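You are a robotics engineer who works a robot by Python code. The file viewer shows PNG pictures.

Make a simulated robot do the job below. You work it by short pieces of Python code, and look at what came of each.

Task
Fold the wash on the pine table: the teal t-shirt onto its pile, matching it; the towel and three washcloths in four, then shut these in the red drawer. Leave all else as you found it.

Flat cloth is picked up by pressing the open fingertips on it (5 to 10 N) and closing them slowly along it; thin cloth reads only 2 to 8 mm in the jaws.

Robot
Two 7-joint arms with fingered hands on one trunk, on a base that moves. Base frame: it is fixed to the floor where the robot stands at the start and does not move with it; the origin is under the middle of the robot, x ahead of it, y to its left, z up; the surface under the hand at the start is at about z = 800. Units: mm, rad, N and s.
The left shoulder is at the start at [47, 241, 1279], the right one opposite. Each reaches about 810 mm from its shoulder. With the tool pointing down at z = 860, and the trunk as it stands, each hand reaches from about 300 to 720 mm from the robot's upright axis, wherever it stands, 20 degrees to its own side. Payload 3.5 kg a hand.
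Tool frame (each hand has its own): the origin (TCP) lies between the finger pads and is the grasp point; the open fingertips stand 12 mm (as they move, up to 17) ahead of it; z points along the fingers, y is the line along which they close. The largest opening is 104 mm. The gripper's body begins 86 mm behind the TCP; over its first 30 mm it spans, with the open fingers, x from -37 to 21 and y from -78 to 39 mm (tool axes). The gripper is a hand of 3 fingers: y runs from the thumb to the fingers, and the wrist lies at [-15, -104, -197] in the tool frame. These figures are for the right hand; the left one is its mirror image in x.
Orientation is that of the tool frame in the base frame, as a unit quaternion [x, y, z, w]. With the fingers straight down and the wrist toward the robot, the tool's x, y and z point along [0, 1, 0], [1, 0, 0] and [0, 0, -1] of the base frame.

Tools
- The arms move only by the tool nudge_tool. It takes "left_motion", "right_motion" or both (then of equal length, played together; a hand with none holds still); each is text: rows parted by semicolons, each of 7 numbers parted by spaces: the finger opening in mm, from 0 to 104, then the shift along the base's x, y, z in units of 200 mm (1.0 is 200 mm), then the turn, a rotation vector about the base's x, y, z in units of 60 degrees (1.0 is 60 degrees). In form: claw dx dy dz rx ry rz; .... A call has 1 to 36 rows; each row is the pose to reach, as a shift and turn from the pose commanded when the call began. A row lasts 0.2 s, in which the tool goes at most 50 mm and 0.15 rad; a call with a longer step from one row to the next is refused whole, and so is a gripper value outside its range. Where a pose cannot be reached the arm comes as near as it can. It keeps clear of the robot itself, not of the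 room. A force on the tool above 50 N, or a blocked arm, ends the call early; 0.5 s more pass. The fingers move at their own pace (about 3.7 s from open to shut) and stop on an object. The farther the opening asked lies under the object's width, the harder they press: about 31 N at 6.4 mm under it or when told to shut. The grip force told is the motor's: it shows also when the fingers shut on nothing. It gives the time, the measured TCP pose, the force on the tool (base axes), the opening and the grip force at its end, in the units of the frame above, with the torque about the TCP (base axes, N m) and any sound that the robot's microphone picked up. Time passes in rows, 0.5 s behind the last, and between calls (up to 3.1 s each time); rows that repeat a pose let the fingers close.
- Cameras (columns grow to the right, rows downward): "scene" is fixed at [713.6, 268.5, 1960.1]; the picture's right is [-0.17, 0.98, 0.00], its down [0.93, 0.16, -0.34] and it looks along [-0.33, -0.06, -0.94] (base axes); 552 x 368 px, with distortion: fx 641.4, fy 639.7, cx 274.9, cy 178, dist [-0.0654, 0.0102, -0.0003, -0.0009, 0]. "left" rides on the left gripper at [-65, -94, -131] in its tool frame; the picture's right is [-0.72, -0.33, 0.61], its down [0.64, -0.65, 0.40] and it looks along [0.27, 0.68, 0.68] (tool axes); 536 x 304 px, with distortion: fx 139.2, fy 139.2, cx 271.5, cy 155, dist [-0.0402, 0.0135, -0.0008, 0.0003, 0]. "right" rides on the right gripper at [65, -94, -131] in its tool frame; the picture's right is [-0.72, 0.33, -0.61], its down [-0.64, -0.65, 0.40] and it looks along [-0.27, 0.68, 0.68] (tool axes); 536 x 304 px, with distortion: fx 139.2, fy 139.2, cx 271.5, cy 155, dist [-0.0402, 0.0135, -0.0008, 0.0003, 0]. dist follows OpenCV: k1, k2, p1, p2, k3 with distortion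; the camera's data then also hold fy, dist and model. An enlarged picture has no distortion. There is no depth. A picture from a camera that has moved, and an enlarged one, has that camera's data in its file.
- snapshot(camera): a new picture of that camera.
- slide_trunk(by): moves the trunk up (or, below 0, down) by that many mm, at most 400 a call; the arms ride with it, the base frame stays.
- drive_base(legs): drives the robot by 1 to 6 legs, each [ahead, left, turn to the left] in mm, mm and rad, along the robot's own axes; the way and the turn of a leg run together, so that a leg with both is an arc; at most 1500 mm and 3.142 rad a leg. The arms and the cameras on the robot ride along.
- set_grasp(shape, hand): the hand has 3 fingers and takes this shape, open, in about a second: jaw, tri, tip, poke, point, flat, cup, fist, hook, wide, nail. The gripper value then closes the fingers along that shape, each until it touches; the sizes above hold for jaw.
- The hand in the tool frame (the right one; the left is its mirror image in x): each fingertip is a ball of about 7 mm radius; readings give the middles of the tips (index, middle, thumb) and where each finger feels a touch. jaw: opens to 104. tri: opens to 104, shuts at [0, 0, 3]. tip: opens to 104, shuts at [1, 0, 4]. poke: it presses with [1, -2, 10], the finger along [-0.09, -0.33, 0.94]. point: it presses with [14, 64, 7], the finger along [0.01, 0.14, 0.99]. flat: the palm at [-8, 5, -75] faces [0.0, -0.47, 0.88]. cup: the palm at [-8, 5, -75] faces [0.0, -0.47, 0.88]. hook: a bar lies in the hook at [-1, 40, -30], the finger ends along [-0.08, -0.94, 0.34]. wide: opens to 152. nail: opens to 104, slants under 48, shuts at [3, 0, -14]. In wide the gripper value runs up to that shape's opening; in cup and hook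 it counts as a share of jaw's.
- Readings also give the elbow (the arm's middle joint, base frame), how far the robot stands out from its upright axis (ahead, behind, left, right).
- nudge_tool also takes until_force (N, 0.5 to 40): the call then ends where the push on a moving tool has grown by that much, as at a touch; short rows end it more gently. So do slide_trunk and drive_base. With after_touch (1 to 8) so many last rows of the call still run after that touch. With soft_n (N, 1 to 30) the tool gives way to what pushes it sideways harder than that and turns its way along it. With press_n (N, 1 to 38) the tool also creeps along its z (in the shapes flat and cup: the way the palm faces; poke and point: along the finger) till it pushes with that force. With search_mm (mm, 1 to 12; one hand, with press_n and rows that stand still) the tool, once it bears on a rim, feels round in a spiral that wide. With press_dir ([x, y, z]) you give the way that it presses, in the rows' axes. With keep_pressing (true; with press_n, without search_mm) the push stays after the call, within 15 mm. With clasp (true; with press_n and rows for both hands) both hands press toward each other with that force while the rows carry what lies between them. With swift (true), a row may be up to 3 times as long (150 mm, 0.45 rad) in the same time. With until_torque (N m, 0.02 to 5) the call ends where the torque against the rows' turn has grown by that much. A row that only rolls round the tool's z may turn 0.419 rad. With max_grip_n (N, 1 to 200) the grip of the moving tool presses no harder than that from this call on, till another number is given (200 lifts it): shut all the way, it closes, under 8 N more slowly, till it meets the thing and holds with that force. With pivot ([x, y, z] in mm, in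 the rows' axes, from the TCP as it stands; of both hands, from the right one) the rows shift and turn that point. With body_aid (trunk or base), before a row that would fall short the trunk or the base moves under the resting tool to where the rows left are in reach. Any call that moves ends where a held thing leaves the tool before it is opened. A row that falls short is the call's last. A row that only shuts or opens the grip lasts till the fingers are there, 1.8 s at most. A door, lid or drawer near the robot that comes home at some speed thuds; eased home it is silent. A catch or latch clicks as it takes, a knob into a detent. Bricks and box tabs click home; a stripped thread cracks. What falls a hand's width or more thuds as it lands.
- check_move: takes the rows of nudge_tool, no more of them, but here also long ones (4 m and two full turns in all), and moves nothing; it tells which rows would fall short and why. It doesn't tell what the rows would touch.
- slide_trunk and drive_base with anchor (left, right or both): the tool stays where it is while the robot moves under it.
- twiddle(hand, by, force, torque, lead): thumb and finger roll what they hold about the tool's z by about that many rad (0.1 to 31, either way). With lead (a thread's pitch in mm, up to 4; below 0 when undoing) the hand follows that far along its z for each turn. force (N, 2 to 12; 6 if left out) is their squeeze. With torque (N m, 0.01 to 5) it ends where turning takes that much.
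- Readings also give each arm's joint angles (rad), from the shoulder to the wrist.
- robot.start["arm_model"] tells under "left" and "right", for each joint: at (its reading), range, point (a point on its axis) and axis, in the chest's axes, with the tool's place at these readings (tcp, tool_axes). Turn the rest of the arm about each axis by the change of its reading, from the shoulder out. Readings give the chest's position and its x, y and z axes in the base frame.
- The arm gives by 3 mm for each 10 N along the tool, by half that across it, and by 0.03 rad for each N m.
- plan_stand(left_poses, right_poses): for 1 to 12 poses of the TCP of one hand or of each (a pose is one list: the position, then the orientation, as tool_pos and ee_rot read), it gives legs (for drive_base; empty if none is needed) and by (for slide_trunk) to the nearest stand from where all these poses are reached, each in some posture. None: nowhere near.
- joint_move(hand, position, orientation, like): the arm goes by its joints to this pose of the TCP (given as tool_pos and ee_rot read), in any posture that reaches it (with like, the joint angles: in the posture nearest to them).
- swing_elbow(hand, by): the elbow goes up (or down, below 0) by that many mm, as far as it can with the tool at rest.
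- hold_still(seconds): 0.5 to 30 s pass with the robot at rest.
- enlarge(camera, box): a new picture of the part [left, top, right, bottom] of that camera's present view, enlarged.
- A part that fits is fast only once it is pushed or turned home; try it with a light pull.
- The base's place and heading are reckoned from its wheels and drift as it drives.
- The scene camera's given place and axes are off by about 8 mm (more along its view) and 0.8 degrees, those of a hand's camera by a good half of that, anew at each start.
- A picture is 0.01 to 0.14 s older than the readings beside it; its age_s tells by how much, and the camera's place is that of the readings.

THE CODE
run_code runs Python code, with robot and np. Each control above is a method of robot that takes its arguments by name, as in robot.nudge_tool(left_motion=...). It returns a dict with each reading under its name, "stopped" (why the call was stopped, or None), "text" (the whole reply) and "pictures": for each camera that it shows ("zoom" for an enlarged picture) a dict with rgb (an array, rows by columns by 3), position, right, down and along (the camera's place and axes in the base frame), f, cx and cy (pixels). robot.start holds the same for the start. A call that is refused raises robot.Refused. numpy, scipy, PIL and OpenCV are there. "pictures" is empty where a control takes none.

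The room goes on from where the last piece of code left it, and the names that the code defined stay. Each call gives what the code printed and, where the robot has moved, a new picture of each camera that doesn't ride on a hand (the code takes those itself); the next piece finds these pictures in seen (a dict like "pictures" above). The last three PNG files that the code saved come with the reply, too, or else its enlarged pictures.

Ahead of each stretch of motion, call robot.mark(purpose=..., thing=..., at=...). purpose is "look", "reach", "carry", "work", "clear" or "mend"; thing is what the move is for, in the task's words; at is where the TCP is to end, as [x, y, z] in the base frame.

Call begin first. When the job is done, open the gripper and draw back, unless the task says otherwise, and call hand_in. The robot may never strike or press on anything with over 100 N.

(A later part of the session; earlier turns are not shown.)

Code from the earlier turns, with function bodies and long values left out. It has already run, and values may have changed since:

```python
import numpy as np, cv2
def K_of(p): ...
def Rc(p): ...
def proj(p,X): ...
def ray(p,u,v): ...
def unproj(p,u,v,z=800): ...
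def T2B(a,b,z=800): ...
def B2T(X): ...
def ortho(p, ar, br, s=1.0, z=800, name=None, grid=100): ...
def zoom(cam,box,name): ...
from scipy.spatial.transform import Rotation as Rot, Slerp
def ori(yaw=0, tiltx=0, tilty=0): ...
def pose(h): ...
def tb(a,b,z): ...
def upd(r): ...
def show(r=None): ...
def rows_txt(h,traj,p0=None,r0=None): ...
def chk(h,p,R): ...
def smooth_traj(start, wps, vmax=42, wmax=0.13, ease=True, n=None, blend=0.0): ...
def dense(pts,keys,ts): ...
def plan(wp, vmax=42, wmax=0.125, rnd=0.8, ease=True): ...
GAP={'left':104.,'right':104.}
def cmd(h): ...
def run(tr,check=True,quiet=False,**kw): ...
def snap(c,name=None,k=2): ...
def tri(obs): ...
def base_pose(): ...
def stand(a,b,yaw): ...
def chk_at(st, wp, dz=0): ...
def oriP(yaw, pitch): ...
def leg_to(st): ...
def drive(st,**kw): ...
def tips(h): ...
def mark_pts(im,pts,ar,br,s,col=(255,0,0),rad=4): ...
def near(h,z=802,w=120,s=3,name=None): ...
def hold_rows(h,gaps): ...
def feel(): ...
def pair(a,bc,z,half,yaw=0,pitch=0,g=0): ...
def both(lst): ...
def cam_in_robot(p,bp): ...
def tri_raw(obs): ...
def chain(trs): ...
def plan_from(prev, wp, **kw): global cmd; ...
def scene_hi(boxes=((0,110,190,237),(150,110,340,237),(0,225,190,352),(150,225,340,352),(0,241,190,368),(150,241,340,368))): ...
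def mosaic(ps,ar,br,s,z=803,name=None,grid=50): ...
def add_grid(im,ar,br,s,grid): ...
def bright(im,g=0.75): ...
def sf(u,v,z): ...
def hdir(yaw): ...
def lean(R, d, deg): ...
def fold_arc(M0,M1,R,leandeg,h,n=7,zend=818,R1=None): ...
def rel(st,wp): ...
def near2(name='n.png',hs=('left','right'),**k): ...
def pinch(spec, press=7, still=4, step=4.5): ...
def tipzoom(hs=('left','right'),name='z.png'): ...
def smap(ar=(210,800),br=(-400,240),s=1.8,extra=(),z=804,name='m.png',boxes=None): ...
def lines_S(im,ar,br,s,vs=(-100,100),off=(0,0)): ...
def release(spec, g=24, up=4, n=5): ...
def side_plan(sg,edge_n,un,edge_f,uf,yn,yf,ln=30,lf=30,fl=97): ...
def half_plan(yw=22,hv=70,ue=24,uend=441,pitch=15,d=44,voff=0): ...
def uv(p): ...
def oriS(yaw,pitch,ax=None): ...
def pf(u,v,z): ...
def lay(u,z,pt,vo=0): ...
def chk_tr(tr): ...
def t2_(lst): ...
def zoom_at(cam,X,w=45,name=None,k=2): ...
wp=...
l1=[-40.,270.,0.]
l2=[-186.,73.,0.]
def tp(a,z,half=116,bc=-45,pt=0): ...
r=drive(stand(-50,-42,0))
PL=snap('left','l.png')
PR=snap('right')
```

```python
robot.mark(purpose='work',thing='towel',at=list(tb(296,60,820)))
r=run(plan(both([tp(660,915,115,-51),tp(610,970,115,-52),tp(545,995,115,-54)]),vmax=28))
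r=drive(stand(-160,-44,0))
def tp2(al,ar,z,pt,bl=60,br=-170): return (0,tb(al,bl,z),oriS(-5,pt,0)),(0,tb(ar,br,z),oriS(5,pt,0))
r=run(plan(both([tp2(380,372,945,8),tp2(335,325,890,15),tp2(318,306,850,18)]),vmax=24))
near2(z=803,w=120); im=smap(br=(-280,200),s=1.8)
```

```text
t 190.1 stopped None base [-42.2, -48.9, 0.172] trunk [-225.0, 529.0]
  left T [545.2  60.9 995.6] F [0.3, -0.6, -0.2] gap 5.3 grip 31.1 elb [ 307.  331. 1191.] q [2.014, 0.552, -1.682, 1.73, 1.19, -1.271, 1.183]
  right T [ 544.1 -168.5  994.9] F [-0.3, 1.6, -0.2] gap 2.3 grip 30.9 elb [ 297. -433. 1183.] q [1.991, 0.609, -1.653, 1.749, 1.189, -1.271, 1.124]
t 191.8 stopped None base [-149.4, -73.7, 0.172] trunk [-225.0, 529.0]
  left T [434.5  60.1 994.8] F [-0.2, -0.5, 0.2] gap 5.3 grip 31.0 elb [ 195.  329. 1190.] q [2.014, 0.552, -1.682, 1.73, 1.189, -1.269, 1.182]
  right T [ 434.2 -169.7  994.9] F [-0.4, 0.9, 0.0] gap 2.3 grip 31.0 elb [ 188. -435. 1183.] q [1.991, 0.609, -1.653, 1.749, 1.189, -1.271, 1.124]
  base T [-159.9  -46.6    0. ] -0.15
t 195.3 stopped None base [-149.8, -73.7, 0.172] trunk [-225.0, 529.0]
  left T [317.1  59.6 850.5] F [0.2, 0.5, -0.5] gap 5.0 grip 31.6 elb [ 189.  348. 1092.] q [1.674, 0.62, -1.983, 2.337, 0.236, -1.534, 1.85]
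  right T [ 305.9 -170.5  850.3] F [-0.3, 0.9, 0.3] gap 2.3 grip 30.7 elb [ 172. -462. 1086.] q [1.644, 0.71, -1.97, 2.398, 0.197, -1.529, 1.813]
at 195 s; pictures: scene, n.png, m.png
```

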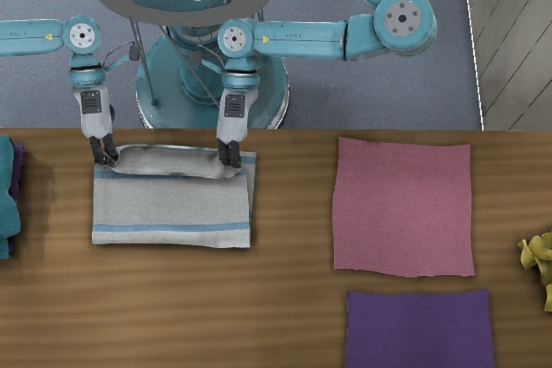

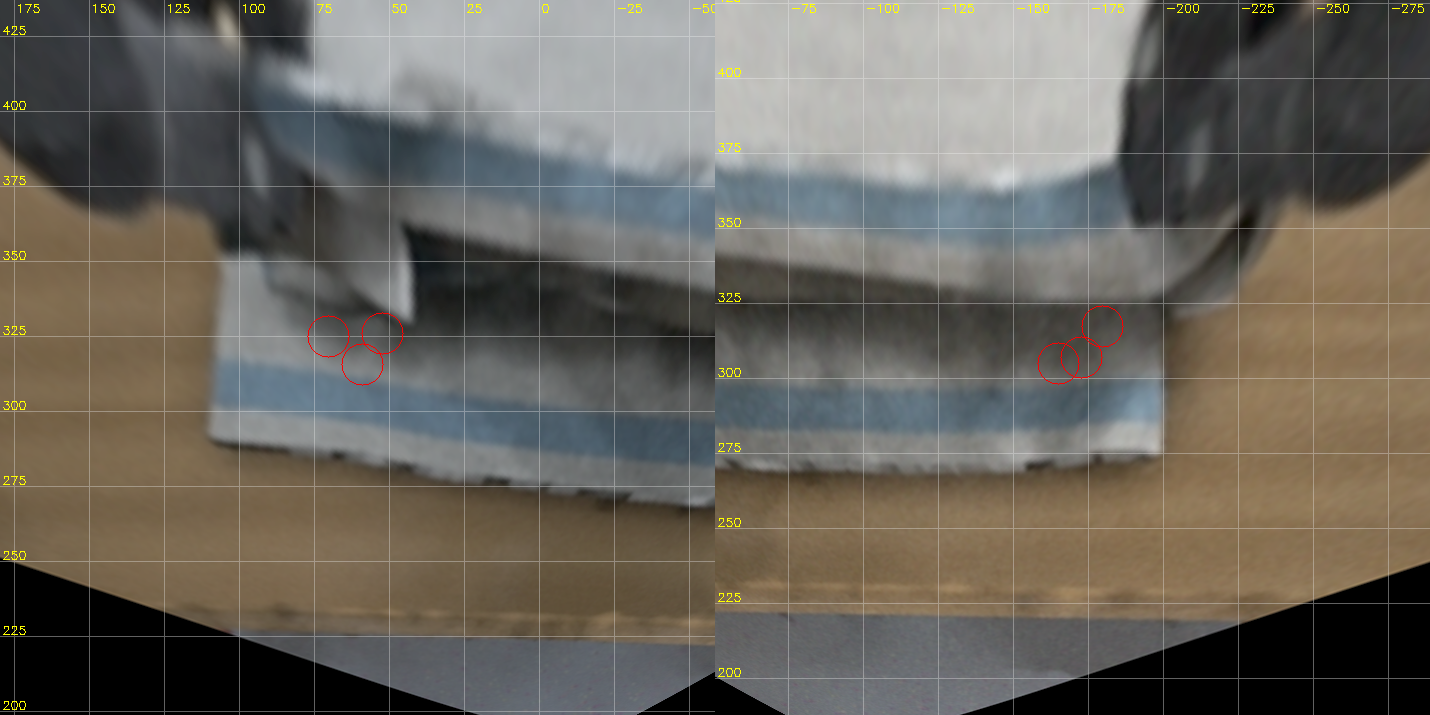

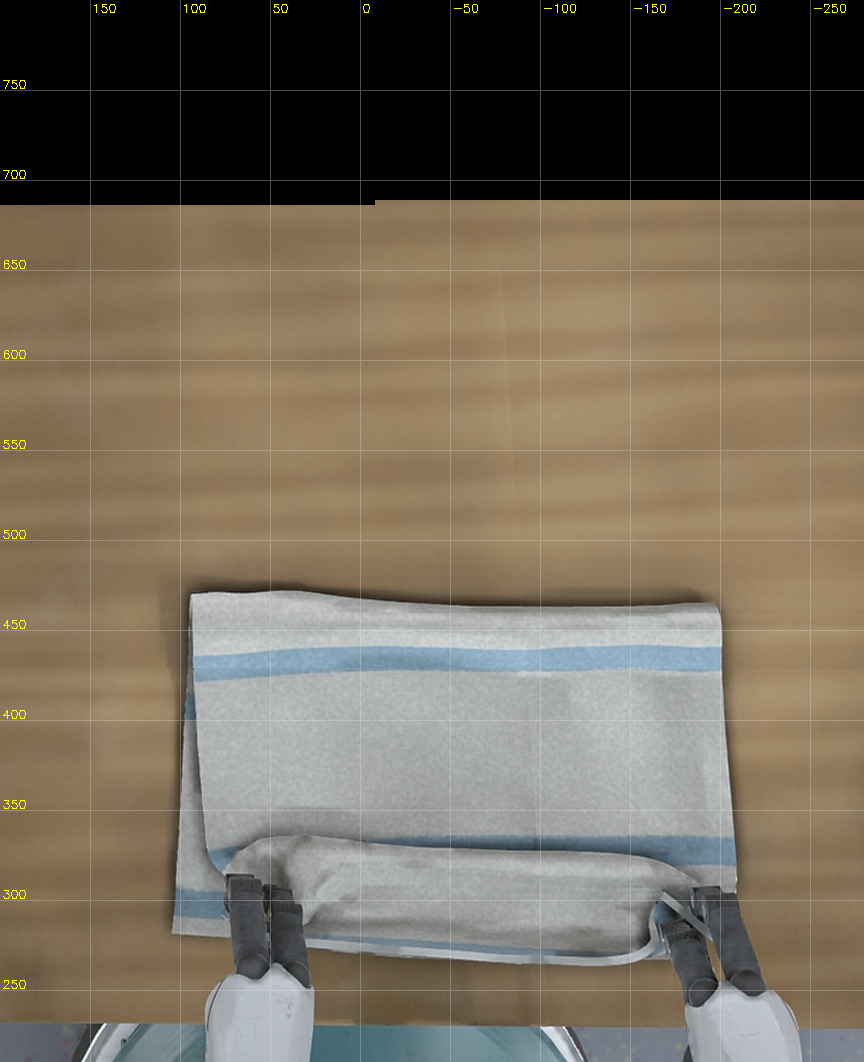

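```python
robot.mark(purpose='mend',thing='towel',at=list(tb(300,72,822)))
r=run(plan(both([tp2(365,355,920,12,62,-168),tp2(460,450,1000,5,64,-166),tp2(530,520,1008,5,65,-165)]),vmax=28))
PS=snap('scene','s0.png')
r=run(plan(both([tp2(495,485,985,8,67,-163),tp2(400,390,905,14,70,-160),tp2(325,313,845,20,73,-157)]),vmax=22))
near2(z=803,w=120); im=smap(br=(-280,200),ar=(210,600),s=2.2)
```

```text
t 198.1 stopped None base [-149.8, -73.7, 0.172] trunk [-225.0, 529.0]
  left T [ 530.4   65.3 1007.5] F [0.1, -0.4, 0.0] gap 5.0 grip 30.8 elb [ 214.  286. 1185.] q [1.983, 0.4, -1.693, 1.297, 1.199, -1.11, 0.927]
  right T [ 520.7 -164.2 1007.6] F [-0.8, 0.2, 0.0] gap 2.3 grip 31.0 elb [ 209. -392. 1178.] q [1.96, 0.454, -1.648, 1.375, 1.154, -1.14, 0.946]
t 202.2 stopped None base [-149.8, -73.7, 0.172] trunk [-225.0, 529.0]
  left T [324.3  72.6 845.5] F [0.1, 0.6, -0.3] gap 4.6 grip 31.0 elb [ 181.  362. 1087.] q [1.653, 0.668, -1.998, 2.328, 0.164, -1.497, 1.841]
  right T [ 312.4 -157.6  845.2] F [-0.3, 1.0, 0.0] gap 2.3 grip 31.1 elb [ 181. -447. 1076.] q [1.609, 0.651, -1.974, 2.358, 0.141, -1.564, 1.831]
at 202 s; pictures: scene, s0.png, n.png, m.png
```

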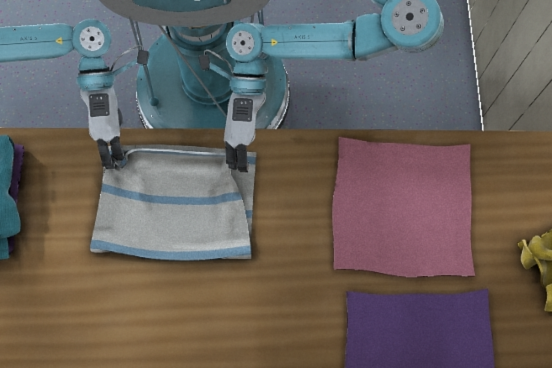

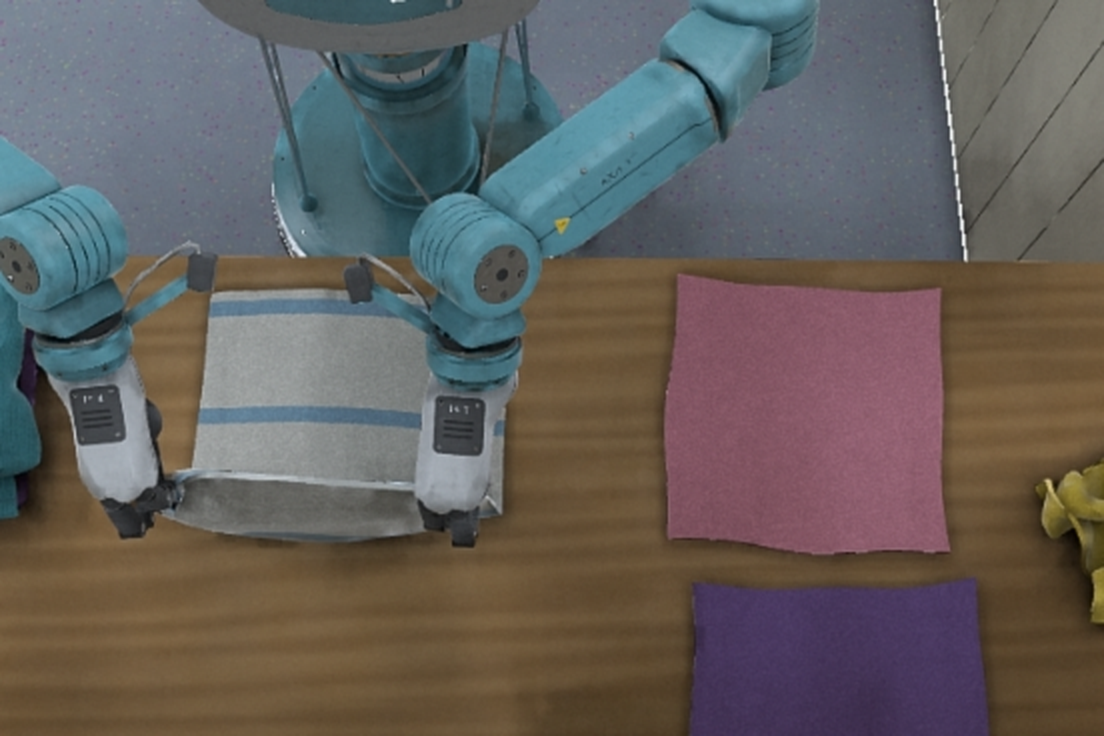

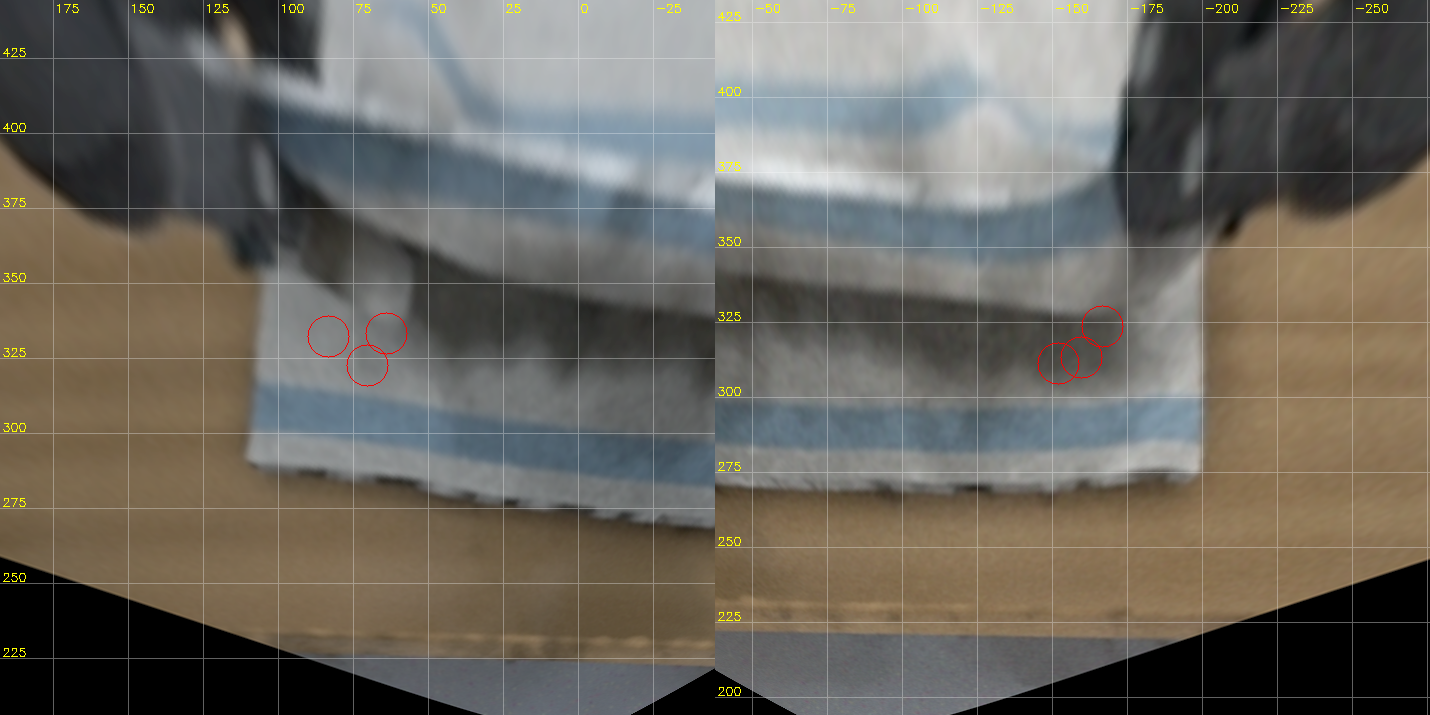

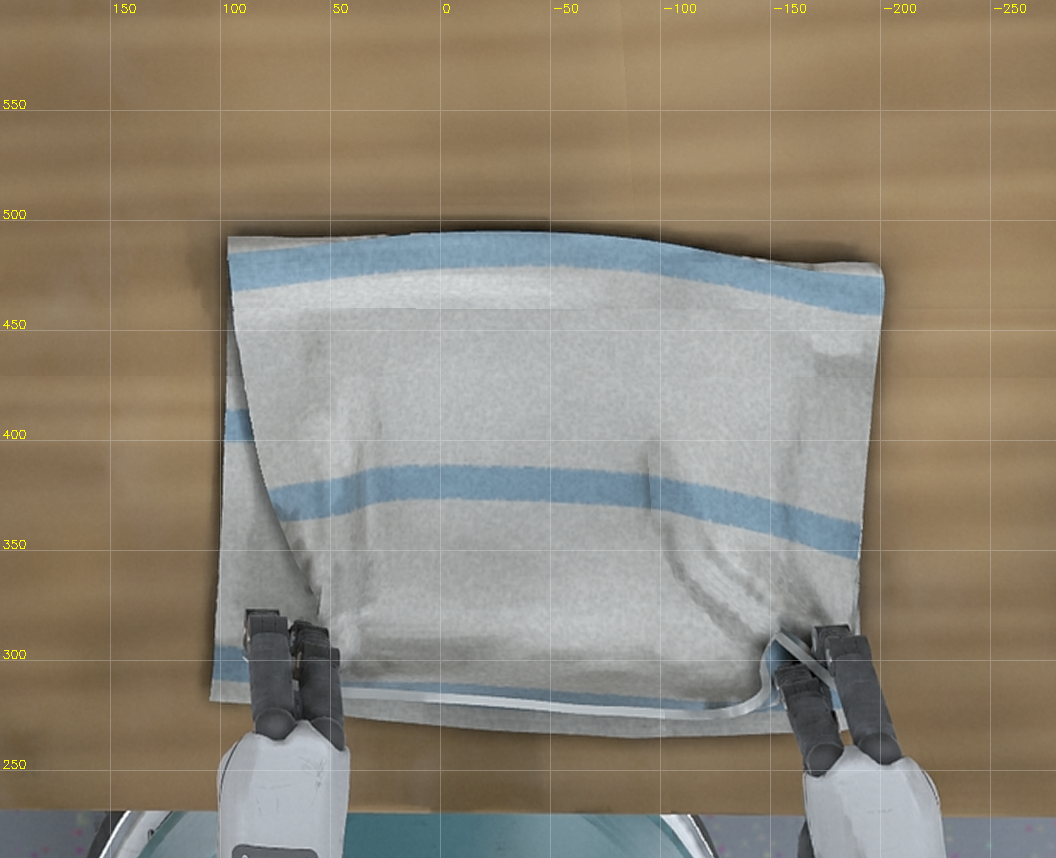

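```python
r=run(plan(both([tp2(400,400,925,12,70,-160),tp2(490,490,990,6,67,-163),tp2(535,540,985,5,66,-164),tp2(490,500,955,8,68,-163),tp2(405,418,885,14,71,-161),tp2(335,345,835,20,74,-159)]),vmax=26,rnd=0.6))
near2(z=803,w=120); im=smap(br=(-280,200),ar=(210,600),s=2.2)
```

```text
t 207.2 stopped None base [-149.8, -73.7, 0.172] trunk [-225.0, 529.0]
  left T [335.5  74.  835.2] F [0.6, 0.8, -0.3] gap 2.0 grip 31.0 elb [ 179.  361. 1079.] q [1.623, 0.667, -1.993, 2.278, 0.133, -1.466, 1.827]
  right T [ 345.3 -159.3  835. ] F [-0.2, 0.3, 0.1] gap 2.3 grip 30.8 elb [ 180. -448. 1073.] q [1.595, 0.656, -1.941, 2.236, 0.155, -1.449, 1.785]
at 207 s; pictures: scene, n.png, m.png
```

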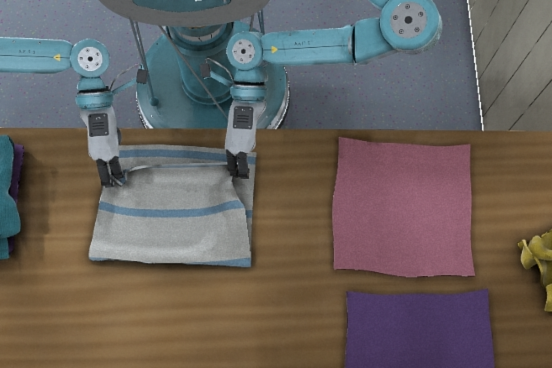

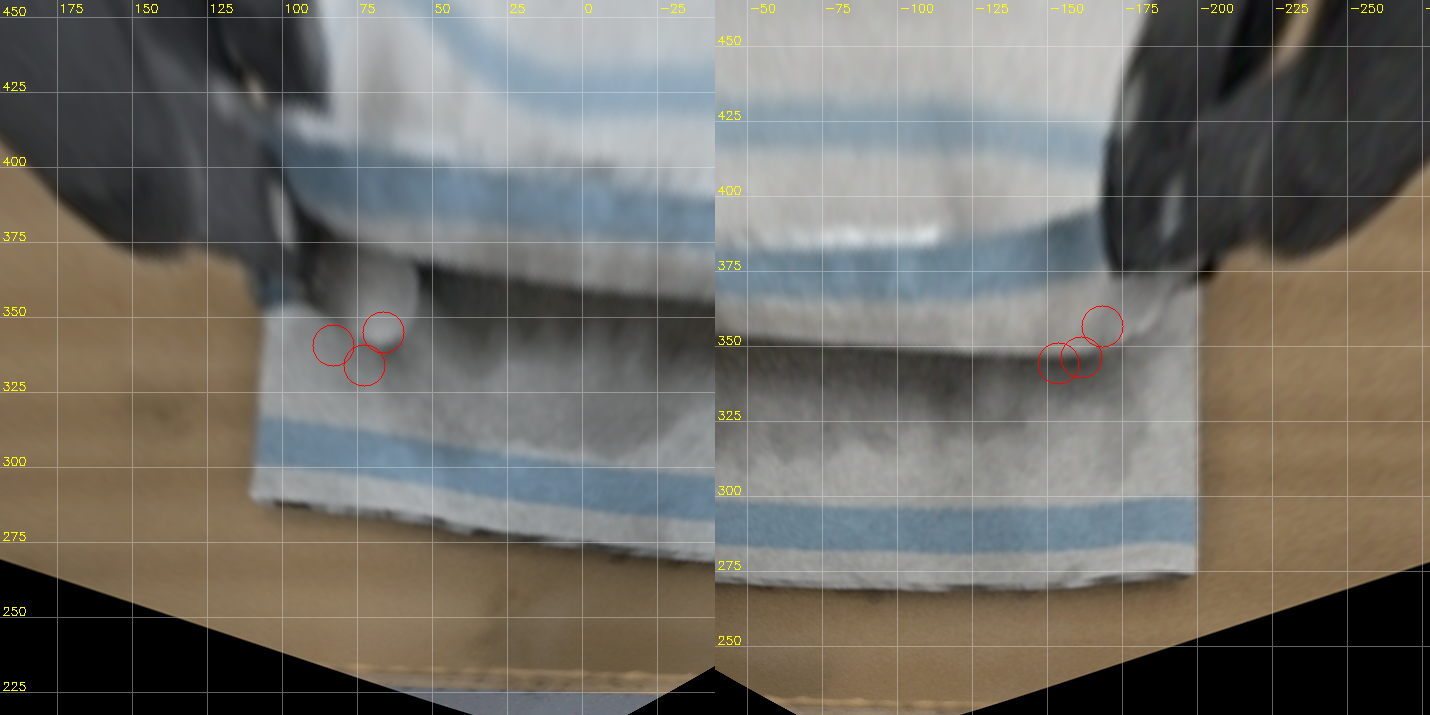

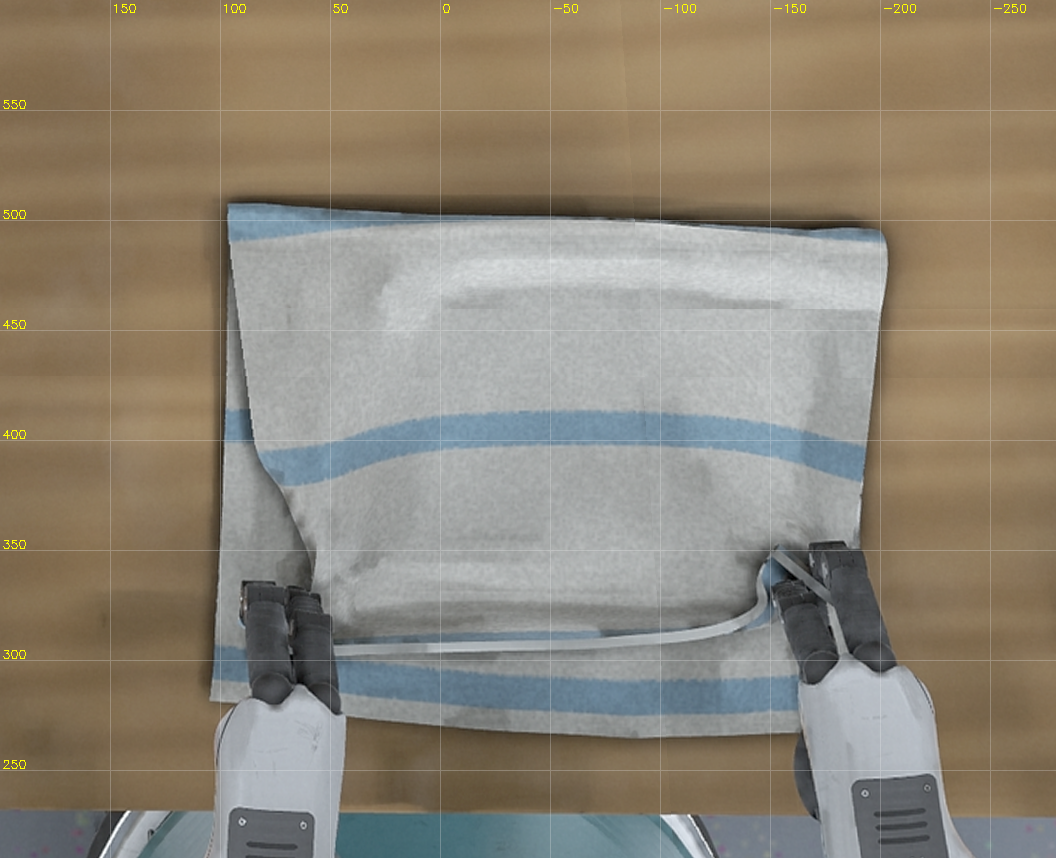

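```python
r=run(plan(both([tp2(315,322,823,28,76,-163)]),vmax=10,wmax=0.05))
robot.mark(purpose='clear',thing='towel',at=list(tb(300,85,880)))
t1=release({'left':tb(-6,4,0),'right':tb(-8,-3,0)},g=22,up=3)
wp={'left':[(26,tb(292,88,842),oriS(-5,22,0)),(30,tb(296,100,885),oriS(-5,10,0))],'right':[(24,tb(294,-174,842),oriS(5,22,0)),(30,tb(296,-186,885),oriS(5,10,0))]}
r=run(chain([t1,plan_from(t1,wp,vmax=18,wmax=0.08)]))
im=smap(br=(-280,200),ar=(210,600),s=2.2); PL=snap('left','l.png'); PR=snap('right','r.png')
```

```text
t 208.5 stopped None base [-149.8, -73.7, 0.172] trunk [-225.0, 529.0]
  left T [314.9  75.7 822.6] F [1.1, 0.7, -0.6] gap 2.0 grip 31.2 elb [ 176.  356. 1053.] q [1.531, 0.641, -2.093, 2.318, -0.136, -1.611, 1.904]
  right T [ 321.8 -162.9  823. ] F [0.0, 0.9, 0.5] gap 2.3 grip 30.5 elb [ 173. -448. 1044.] q [1.489, 0.648, -2.032, 2.293, -0.141, -1.592, 1.857]
t 211.2 stopped None base [-149.8, -73.7, 0.172] trunk [-225.0, 529.0]
  left T [296.6 101.  884.5] F [-0.1, 0.2, -0.8] gap 29.0 grip 0.1 elb [ 155.  397. 1123.] q [1.782, 0.822, -1.888, 2.454, 0.508, -1.447, 1.703]
  right T [ 296.7 -186.5  884.7] F [-0.1, 0.7, -0.6] gap 33.7 grip 0.1 elb [ 156. -486. 1112.] q [1.726, 0.819, -1.822, 2.445, 0.513, -1.463, 1.665]
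at 212 s; pictures: scene, m.png, l.png, r.png
```

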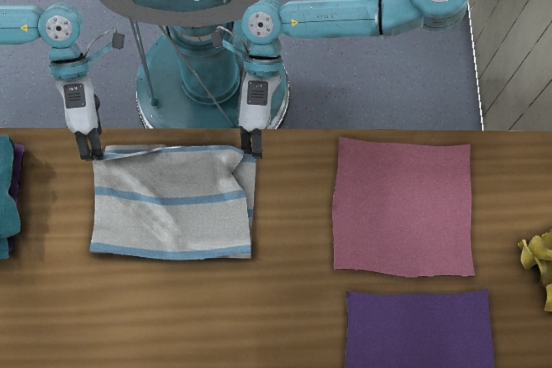

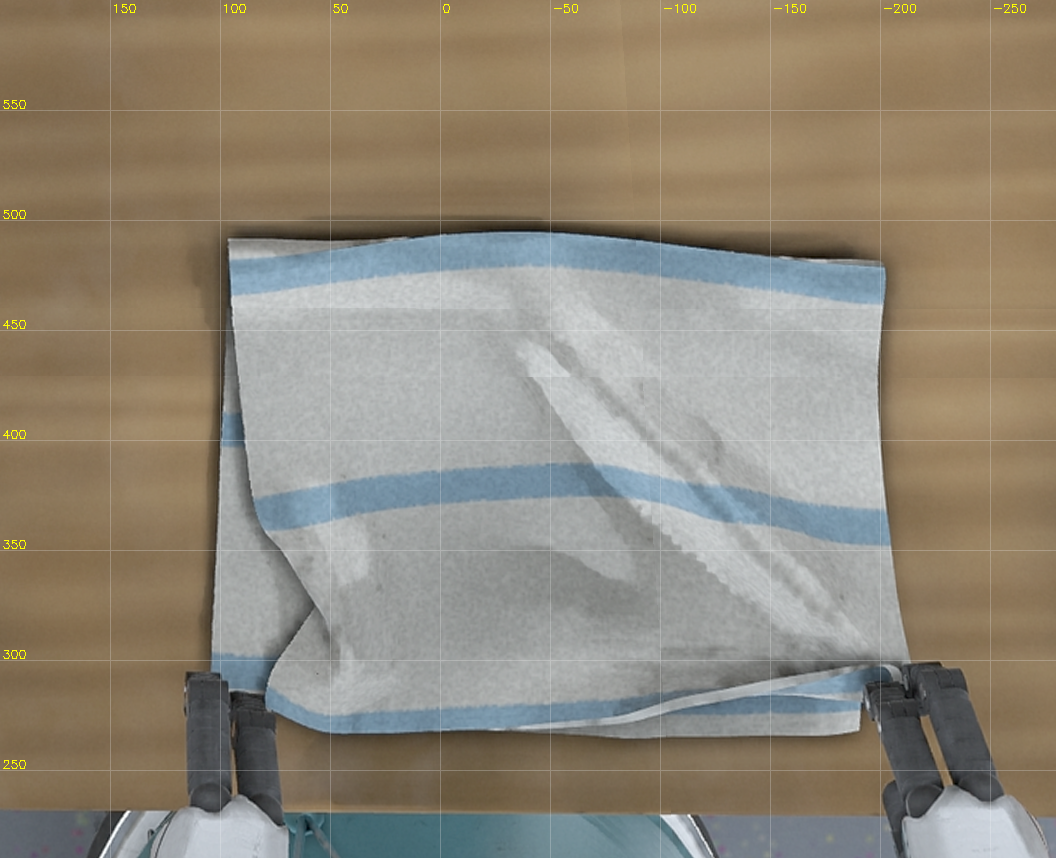

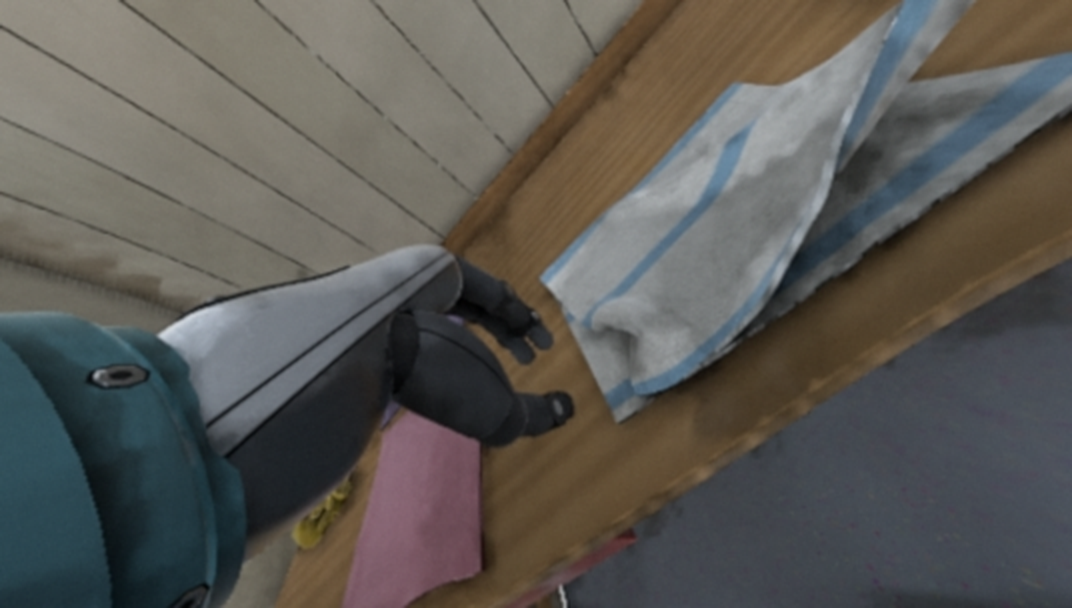

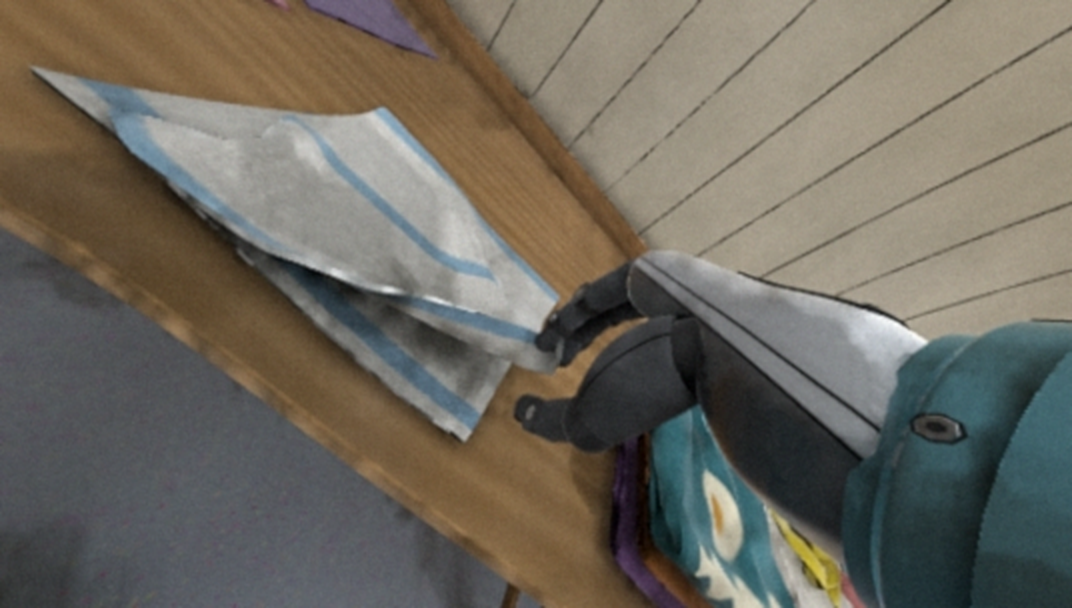

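```python
robot.mark(purpose='mend',thing='towel',at=list(tb(264,-180,832)))
r=run(plan({'right':[(30,tb(264,-180,832),oriS(5,0,0))]},vmax=16))
z0=zoom_at('right',pose('right')[0],70,'z0.png')
r=upd(robot.set_grasp(shape='tip',hand='right')); show(r); GAP['right']=104.; print(r['right_fingertips'])
z1=zoom_at('right',pose('right')[0],90,'z1.png')
im=smap(br=(-280,200),ar=(210,600),s=2.2)
```

```text
t 213.1 stopped None base [-149.8, -73.7, 0.172] trunk [-225.0, 529.0]
  left T [296.4 101.  884.7] F [0.0, 0.3, -0.4] gap 29.0 grip 0.1 elb [ 156.  398. 1122.] q [1.785, 0.822, -1.887, 2.457, 0.51, -1.449, 1.703]
  right T [ 263.6 -179.5  832.6] F [0.0, 0.6, 1.1] gap 31.0 grip 0.0 elb [ 162. -477. 1090.] q [1.642, 0.775, -1.862, 2.405, 0.571, -1.435, 1.696]
t 214.0 stopped None base [-149.8, -73.7, 0.172] trunk [-225.0, 529.0]
  left T [296.4 101.  884.7] F [0.0, 0.0, -0.5] gap 29.0 grip 0.0 elb [ 156.  398. 1122.] q [1.785, 0.822, -1.887, 2.457, 0.51, -1.449, 1.703]
  right T [ 263.6 -179.7  832.7] F [-0.2, 0.2, 0.7] gap 93.7 grip 0.0 elb [ 162. -477. 1090.] q [1.642, 0.775, -1.862, 2.405, 0.571, -1.435, 1.696]
[[0.6, 57.8, 2.6], [-9.2, -3.3, -43.3], [-0.1, -59.4, 2.1]]
at 218 s; pictures: scene, z0.png, z1.png, m.png
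```

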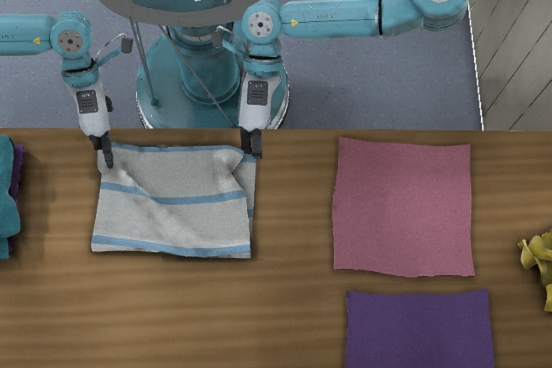

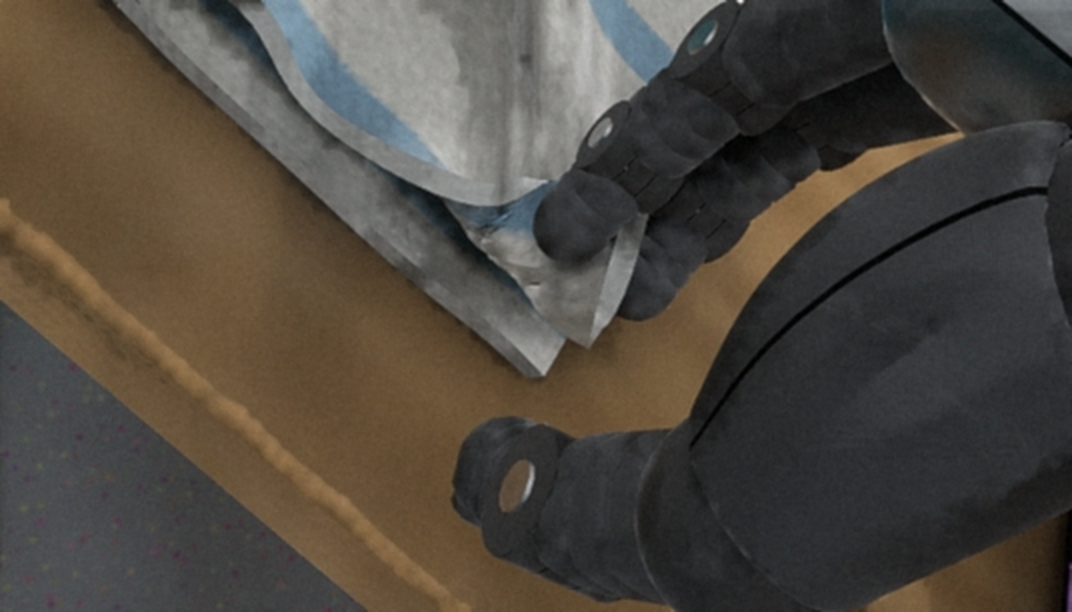

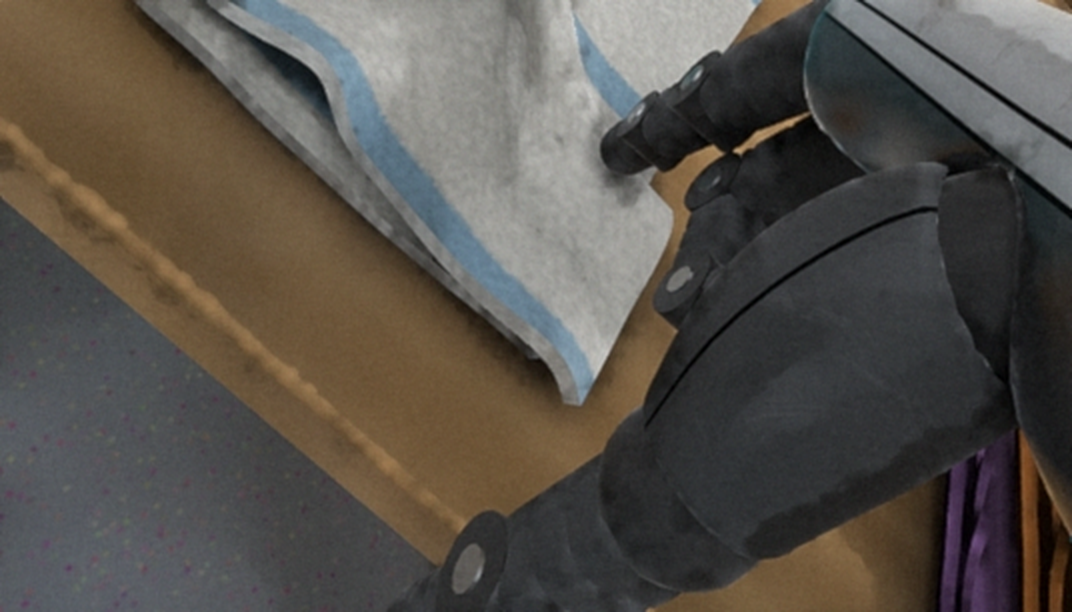

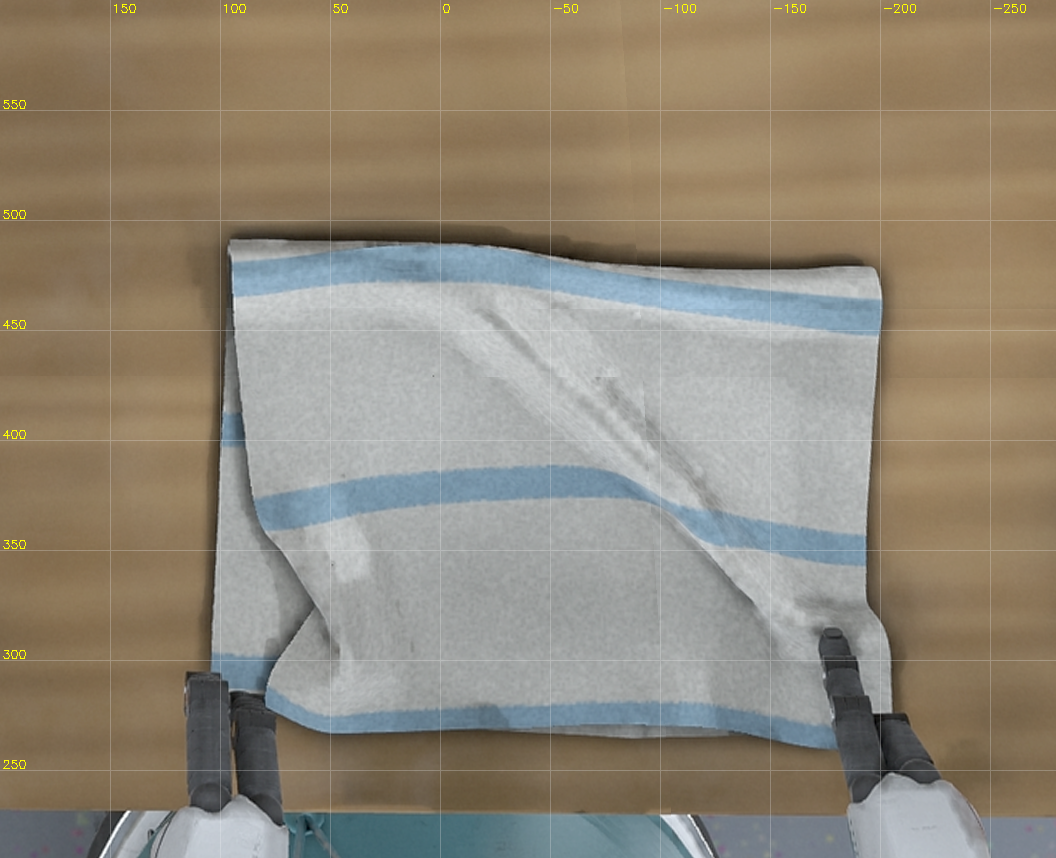

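```python
def fold_tri(M0,M1,R,leandeg,zend,hf=0.82,R1=None,n=10):
    d=(M1-M0)*[1,1,0]; L=np.linalg.norm(d); d=d/L; out=[]
    T=np.linspace(0,1,n+1)[1:]
    for t in T:
        x=1-abs(2*t-1)
        hh=L/2*min(1.12*x if t<0.5 else 0.95*x,hf)
        p=M0+d*L*t; p[2]=M0[2]+(zend-M0[2])*t+hh
        Rk=R if R1 is None else Slerp([0,1],Rot.concatenate([R,R1]))(t)
        out.append((0,p,lean(Rk,d,leandeg*t)))
    return out
def edge_plan(spec,gap=36,d_in=42,zp=813,zend=826,short=36):
    # spec {hand:(E (a,b) on the edge, E1 (a,b) where that edge point is to land, yaw, lean)}
    w={}
    for h,(E,E1,yaw,ln) in spec.items():
        E=tb(*E,zp);E1=tb(*E1,zp); d=(E1-E)/np.linalg.norm(E1-E); R=ori(yaw)
        y=hdir(yaw); y=y if y@d>0 else -y
        p0=E+y*(d_in-7-gap/2); p1=E+y*(d_in-7)
        M1=E1-d*short+(p1-E-d*((p1-E)@d))
        w[h]=[(gap,p0+[0,0,62],R),(gap,p0,R),(0,p1,R)]+fold_tri(p1,M1,R,ln,zend)
    return w
def tw(ln_r,ln_l): return edge_plan({'right':((293,-198),(305,106),80,ln_r),'left':((456,-203),(468,98),-85,ln_l)})
for sa,b0,th in((-100,-60,0),(-80,-60,-10),(-80,-20,-10),(-100,0,-15),(-70,0,0)):
  for lr in(25,10):
    w=tw(lr,30); w['right']=[(36,tb(300,-200,900),ori(30))]+w['right']; w['left']=[(36,tb(430,0,900),ori(-45))]+w['left']
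    print(sa,b0,th,lr,chk_at(stand(sa,b0,th),w)[:260].replace('\n',' | '))
```

```text
-100 -60 0 25 right hand would fall short: row 1 (row 1: joint 4 at its end (1 is at the shoulder); short by 15.0 mm and 0.087 rad; the last pose is in reach with the trunk moved by -50.0 mm; with body_aid the robot looks for a place from which the rows are in reach)
-100 -60 0 10 right hand would fall short: row 1 (row 1: joint 4 at its end (1 is at the shoulder); short by 15.0 mm and 0.087 rad; another posture of the arm reaches the last pose; with body_aid the robot looks for a place from which the rows are in reach)
-80 -60 -10 25 every row is in reach
-80 -60 -10 10 every row is in reach
-80 -20 -10 25 every row is in reach
-80 -20 -10 10 every row is in reach
-100 0 -15 25 every row is in reach
-100 0 -15 10 every row is in reach
-70 0 0 25 right hand would fall short: row 1, 2 (row 1: joint 4 at its end (1 is at the shoulder); short by 75.0 mm and 0.297 rad; another posture of the arm reaches the last pose; with body_aid the robot looks for a place from which the rows are in reach)
-70 0 0 10 right hand would fall short: row 1, 2 (row 1: joint 4 at its end (1 is at the shoulder); short by 75.0 mm and 0.297 rad; another posture of the arm reaches the last pose; with body_aid the robot looks for a place from which the rows are in reach)
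at 222 s; pictures: scene
```

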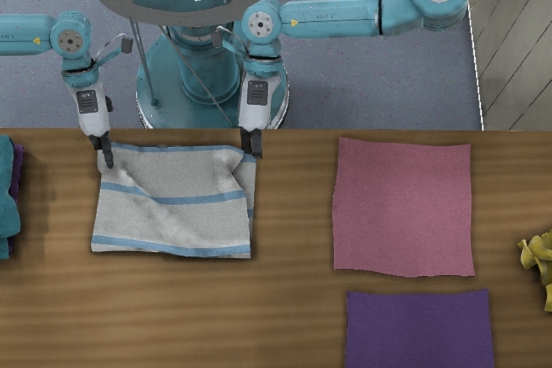

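```python
W=tw(20,30); st=stand(-95,-20,-12)
robot.mark(purpose='reach',thing='towel',at=list(W['right'][1][1]))
r=run(plan({'right':[(104,tb(268,-175,880),ori(15))]},vmax=30),quiet=True)
r=upd(robot.set_grasp(shape='jaw',hand='right'))
pre=rel(st,{h:[W[h][0]] for h in W})
r=run(plan(pre))
r=drive(st)
near2(z=806)
```

```text
t 228.2 stopped None base [-149.8, -73.7, 0.172] trunk [-225.0, 529.0]
  left T [410.6 -96.8 875.6] F [0.2, -0.2, 0.2] gap 35.3 grip 0.0 elb [ 231.  228. 1125.] q [1.775, 0.204, -1.782, 1.248, 1.861, -0.752, -0.351]
  right T [ 254.6 -124.3  875.1] F [-0.9, 0.2, -0.7] gap 34.6 grip 0.0 elb [ 165. -476. 1144.] q [1.874, 0.768, -1.894, 2.042, 1.831, -0.721, -0.506]
t 229.7 stopped None base [-89.2, -33.1, -0.034] trunk [-226.0, 528.0]
  left T [ 454.  -187.2  875.1] F [0.3, -0.4, -0.1] gap 35.6 grip 0.1 elb [ 345.  169. 1124.] q [1.775, 0.206, -1.784, 1.25, 1.857, -0.75, -0.347]
  right T [ 295.8 -182.   874.9] F [-0.7, 0.5, 0.2] gap 35.3 grip 0.2 elb [ 135. -507. 1144.] q [1.874, 0.766, -1.894, 2.04, 1.831, -0.721, -0.504]
  base T [-93.6 -17.1   0. ] -11.95
at 230 s; pictures: scene, n.png
```

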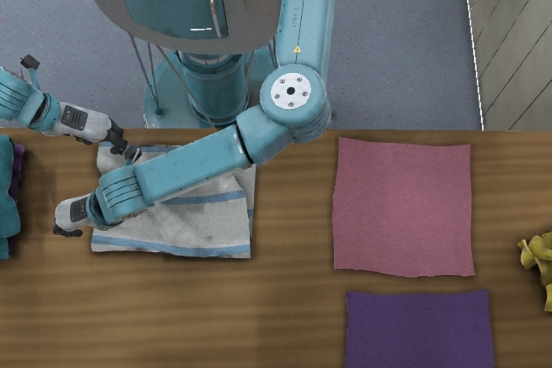

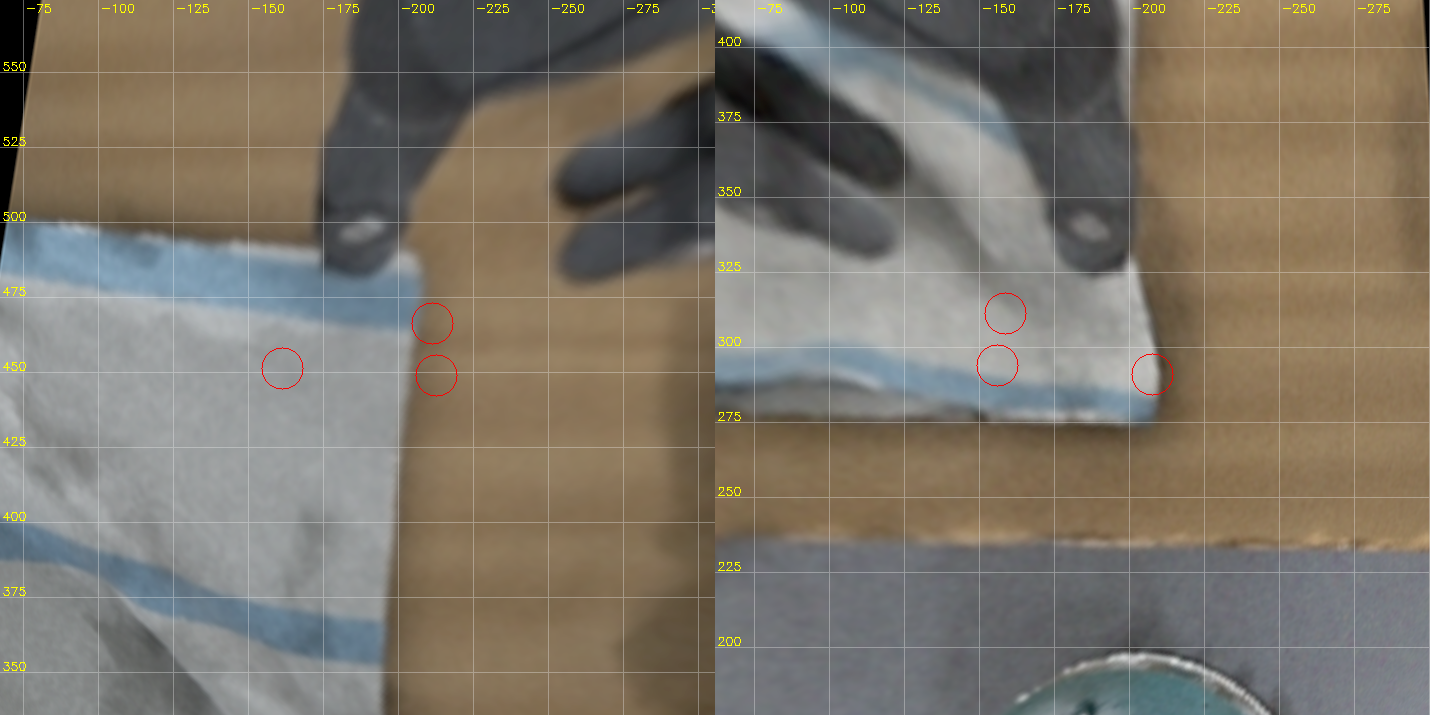

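```python
W=edge_plan({'right':((297,-198),(309,101),80,20)},gap=46); W.update(edge_plan({'left':((458,-204),(471,92),-85,30)},gap=38))
print(chk_at(base_pose(),W))
r=run(plan({h:[(W[h][1][0],W[h][1][1]+[0,0,9],W[h][1][2])] for h in W},vmax=22))
r=pinch({h:(W[h][1][0],W[h][2][1]-W[h][1][1]) for h in W},still=5)
tipzoom()
```

```text
every row is in reach
t 231.4 stopped None base [-88.9, -32.9, -0.034] trunk [-226.0, 528.0]
  left T [ 455.4 -187.4  822.9] F [0.4, -0.7, 0.1] gap 37.0 grip 0.1 elb [ 342.  162. 1091.] q [1.663, 0.182, -1.789, 1.182, 1.812, -0.696, -0.401]
  right T [ 298.2 -185.9  822.4] F [0.1, 0.3, 0.2] gap 43.9 grip 0.1 elb [ 140. -504. 1115.] q [1.752, 0.749, -1.929, 1.977, 1.749, -0.653, -0.553]
t 235.6 stopped None base [-88.9, -32.9, -0.034] trunk [-226.0, 528.0]
  left T [ 453.9 -171.8  814. ] F [1.0, -3.3, 8.1] gap 5.3 grip 31.3 elb [ 343.  178. 1086.] q [1.646, 0.236, -1.791, 1.237, 1.784, -0.674, -0.398]
  right T [ 302.9 -164.   814.8] F [0.1, -2.6, 8.2] gap 6.3 grip 31.2 elb [ 156. -488. 1109.] q [1.731, 0.674, -1.927, 1.948, 1.693, -0.628, -0.482]
    right [[4.9, 7.8, 1.6], [-10.8, 6.7, 2.7], [-0.4, -6.7, 0.3]] [-0.07, -0.1, 0.0]
    left [[-6.1, 9.9, 3.8], [12.3, 9.5, 2.8], [-1.0, -5.6, 1.0]] [0.01, -0.02, -0.02]
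at 236 s; pictures: scene, z.png
```

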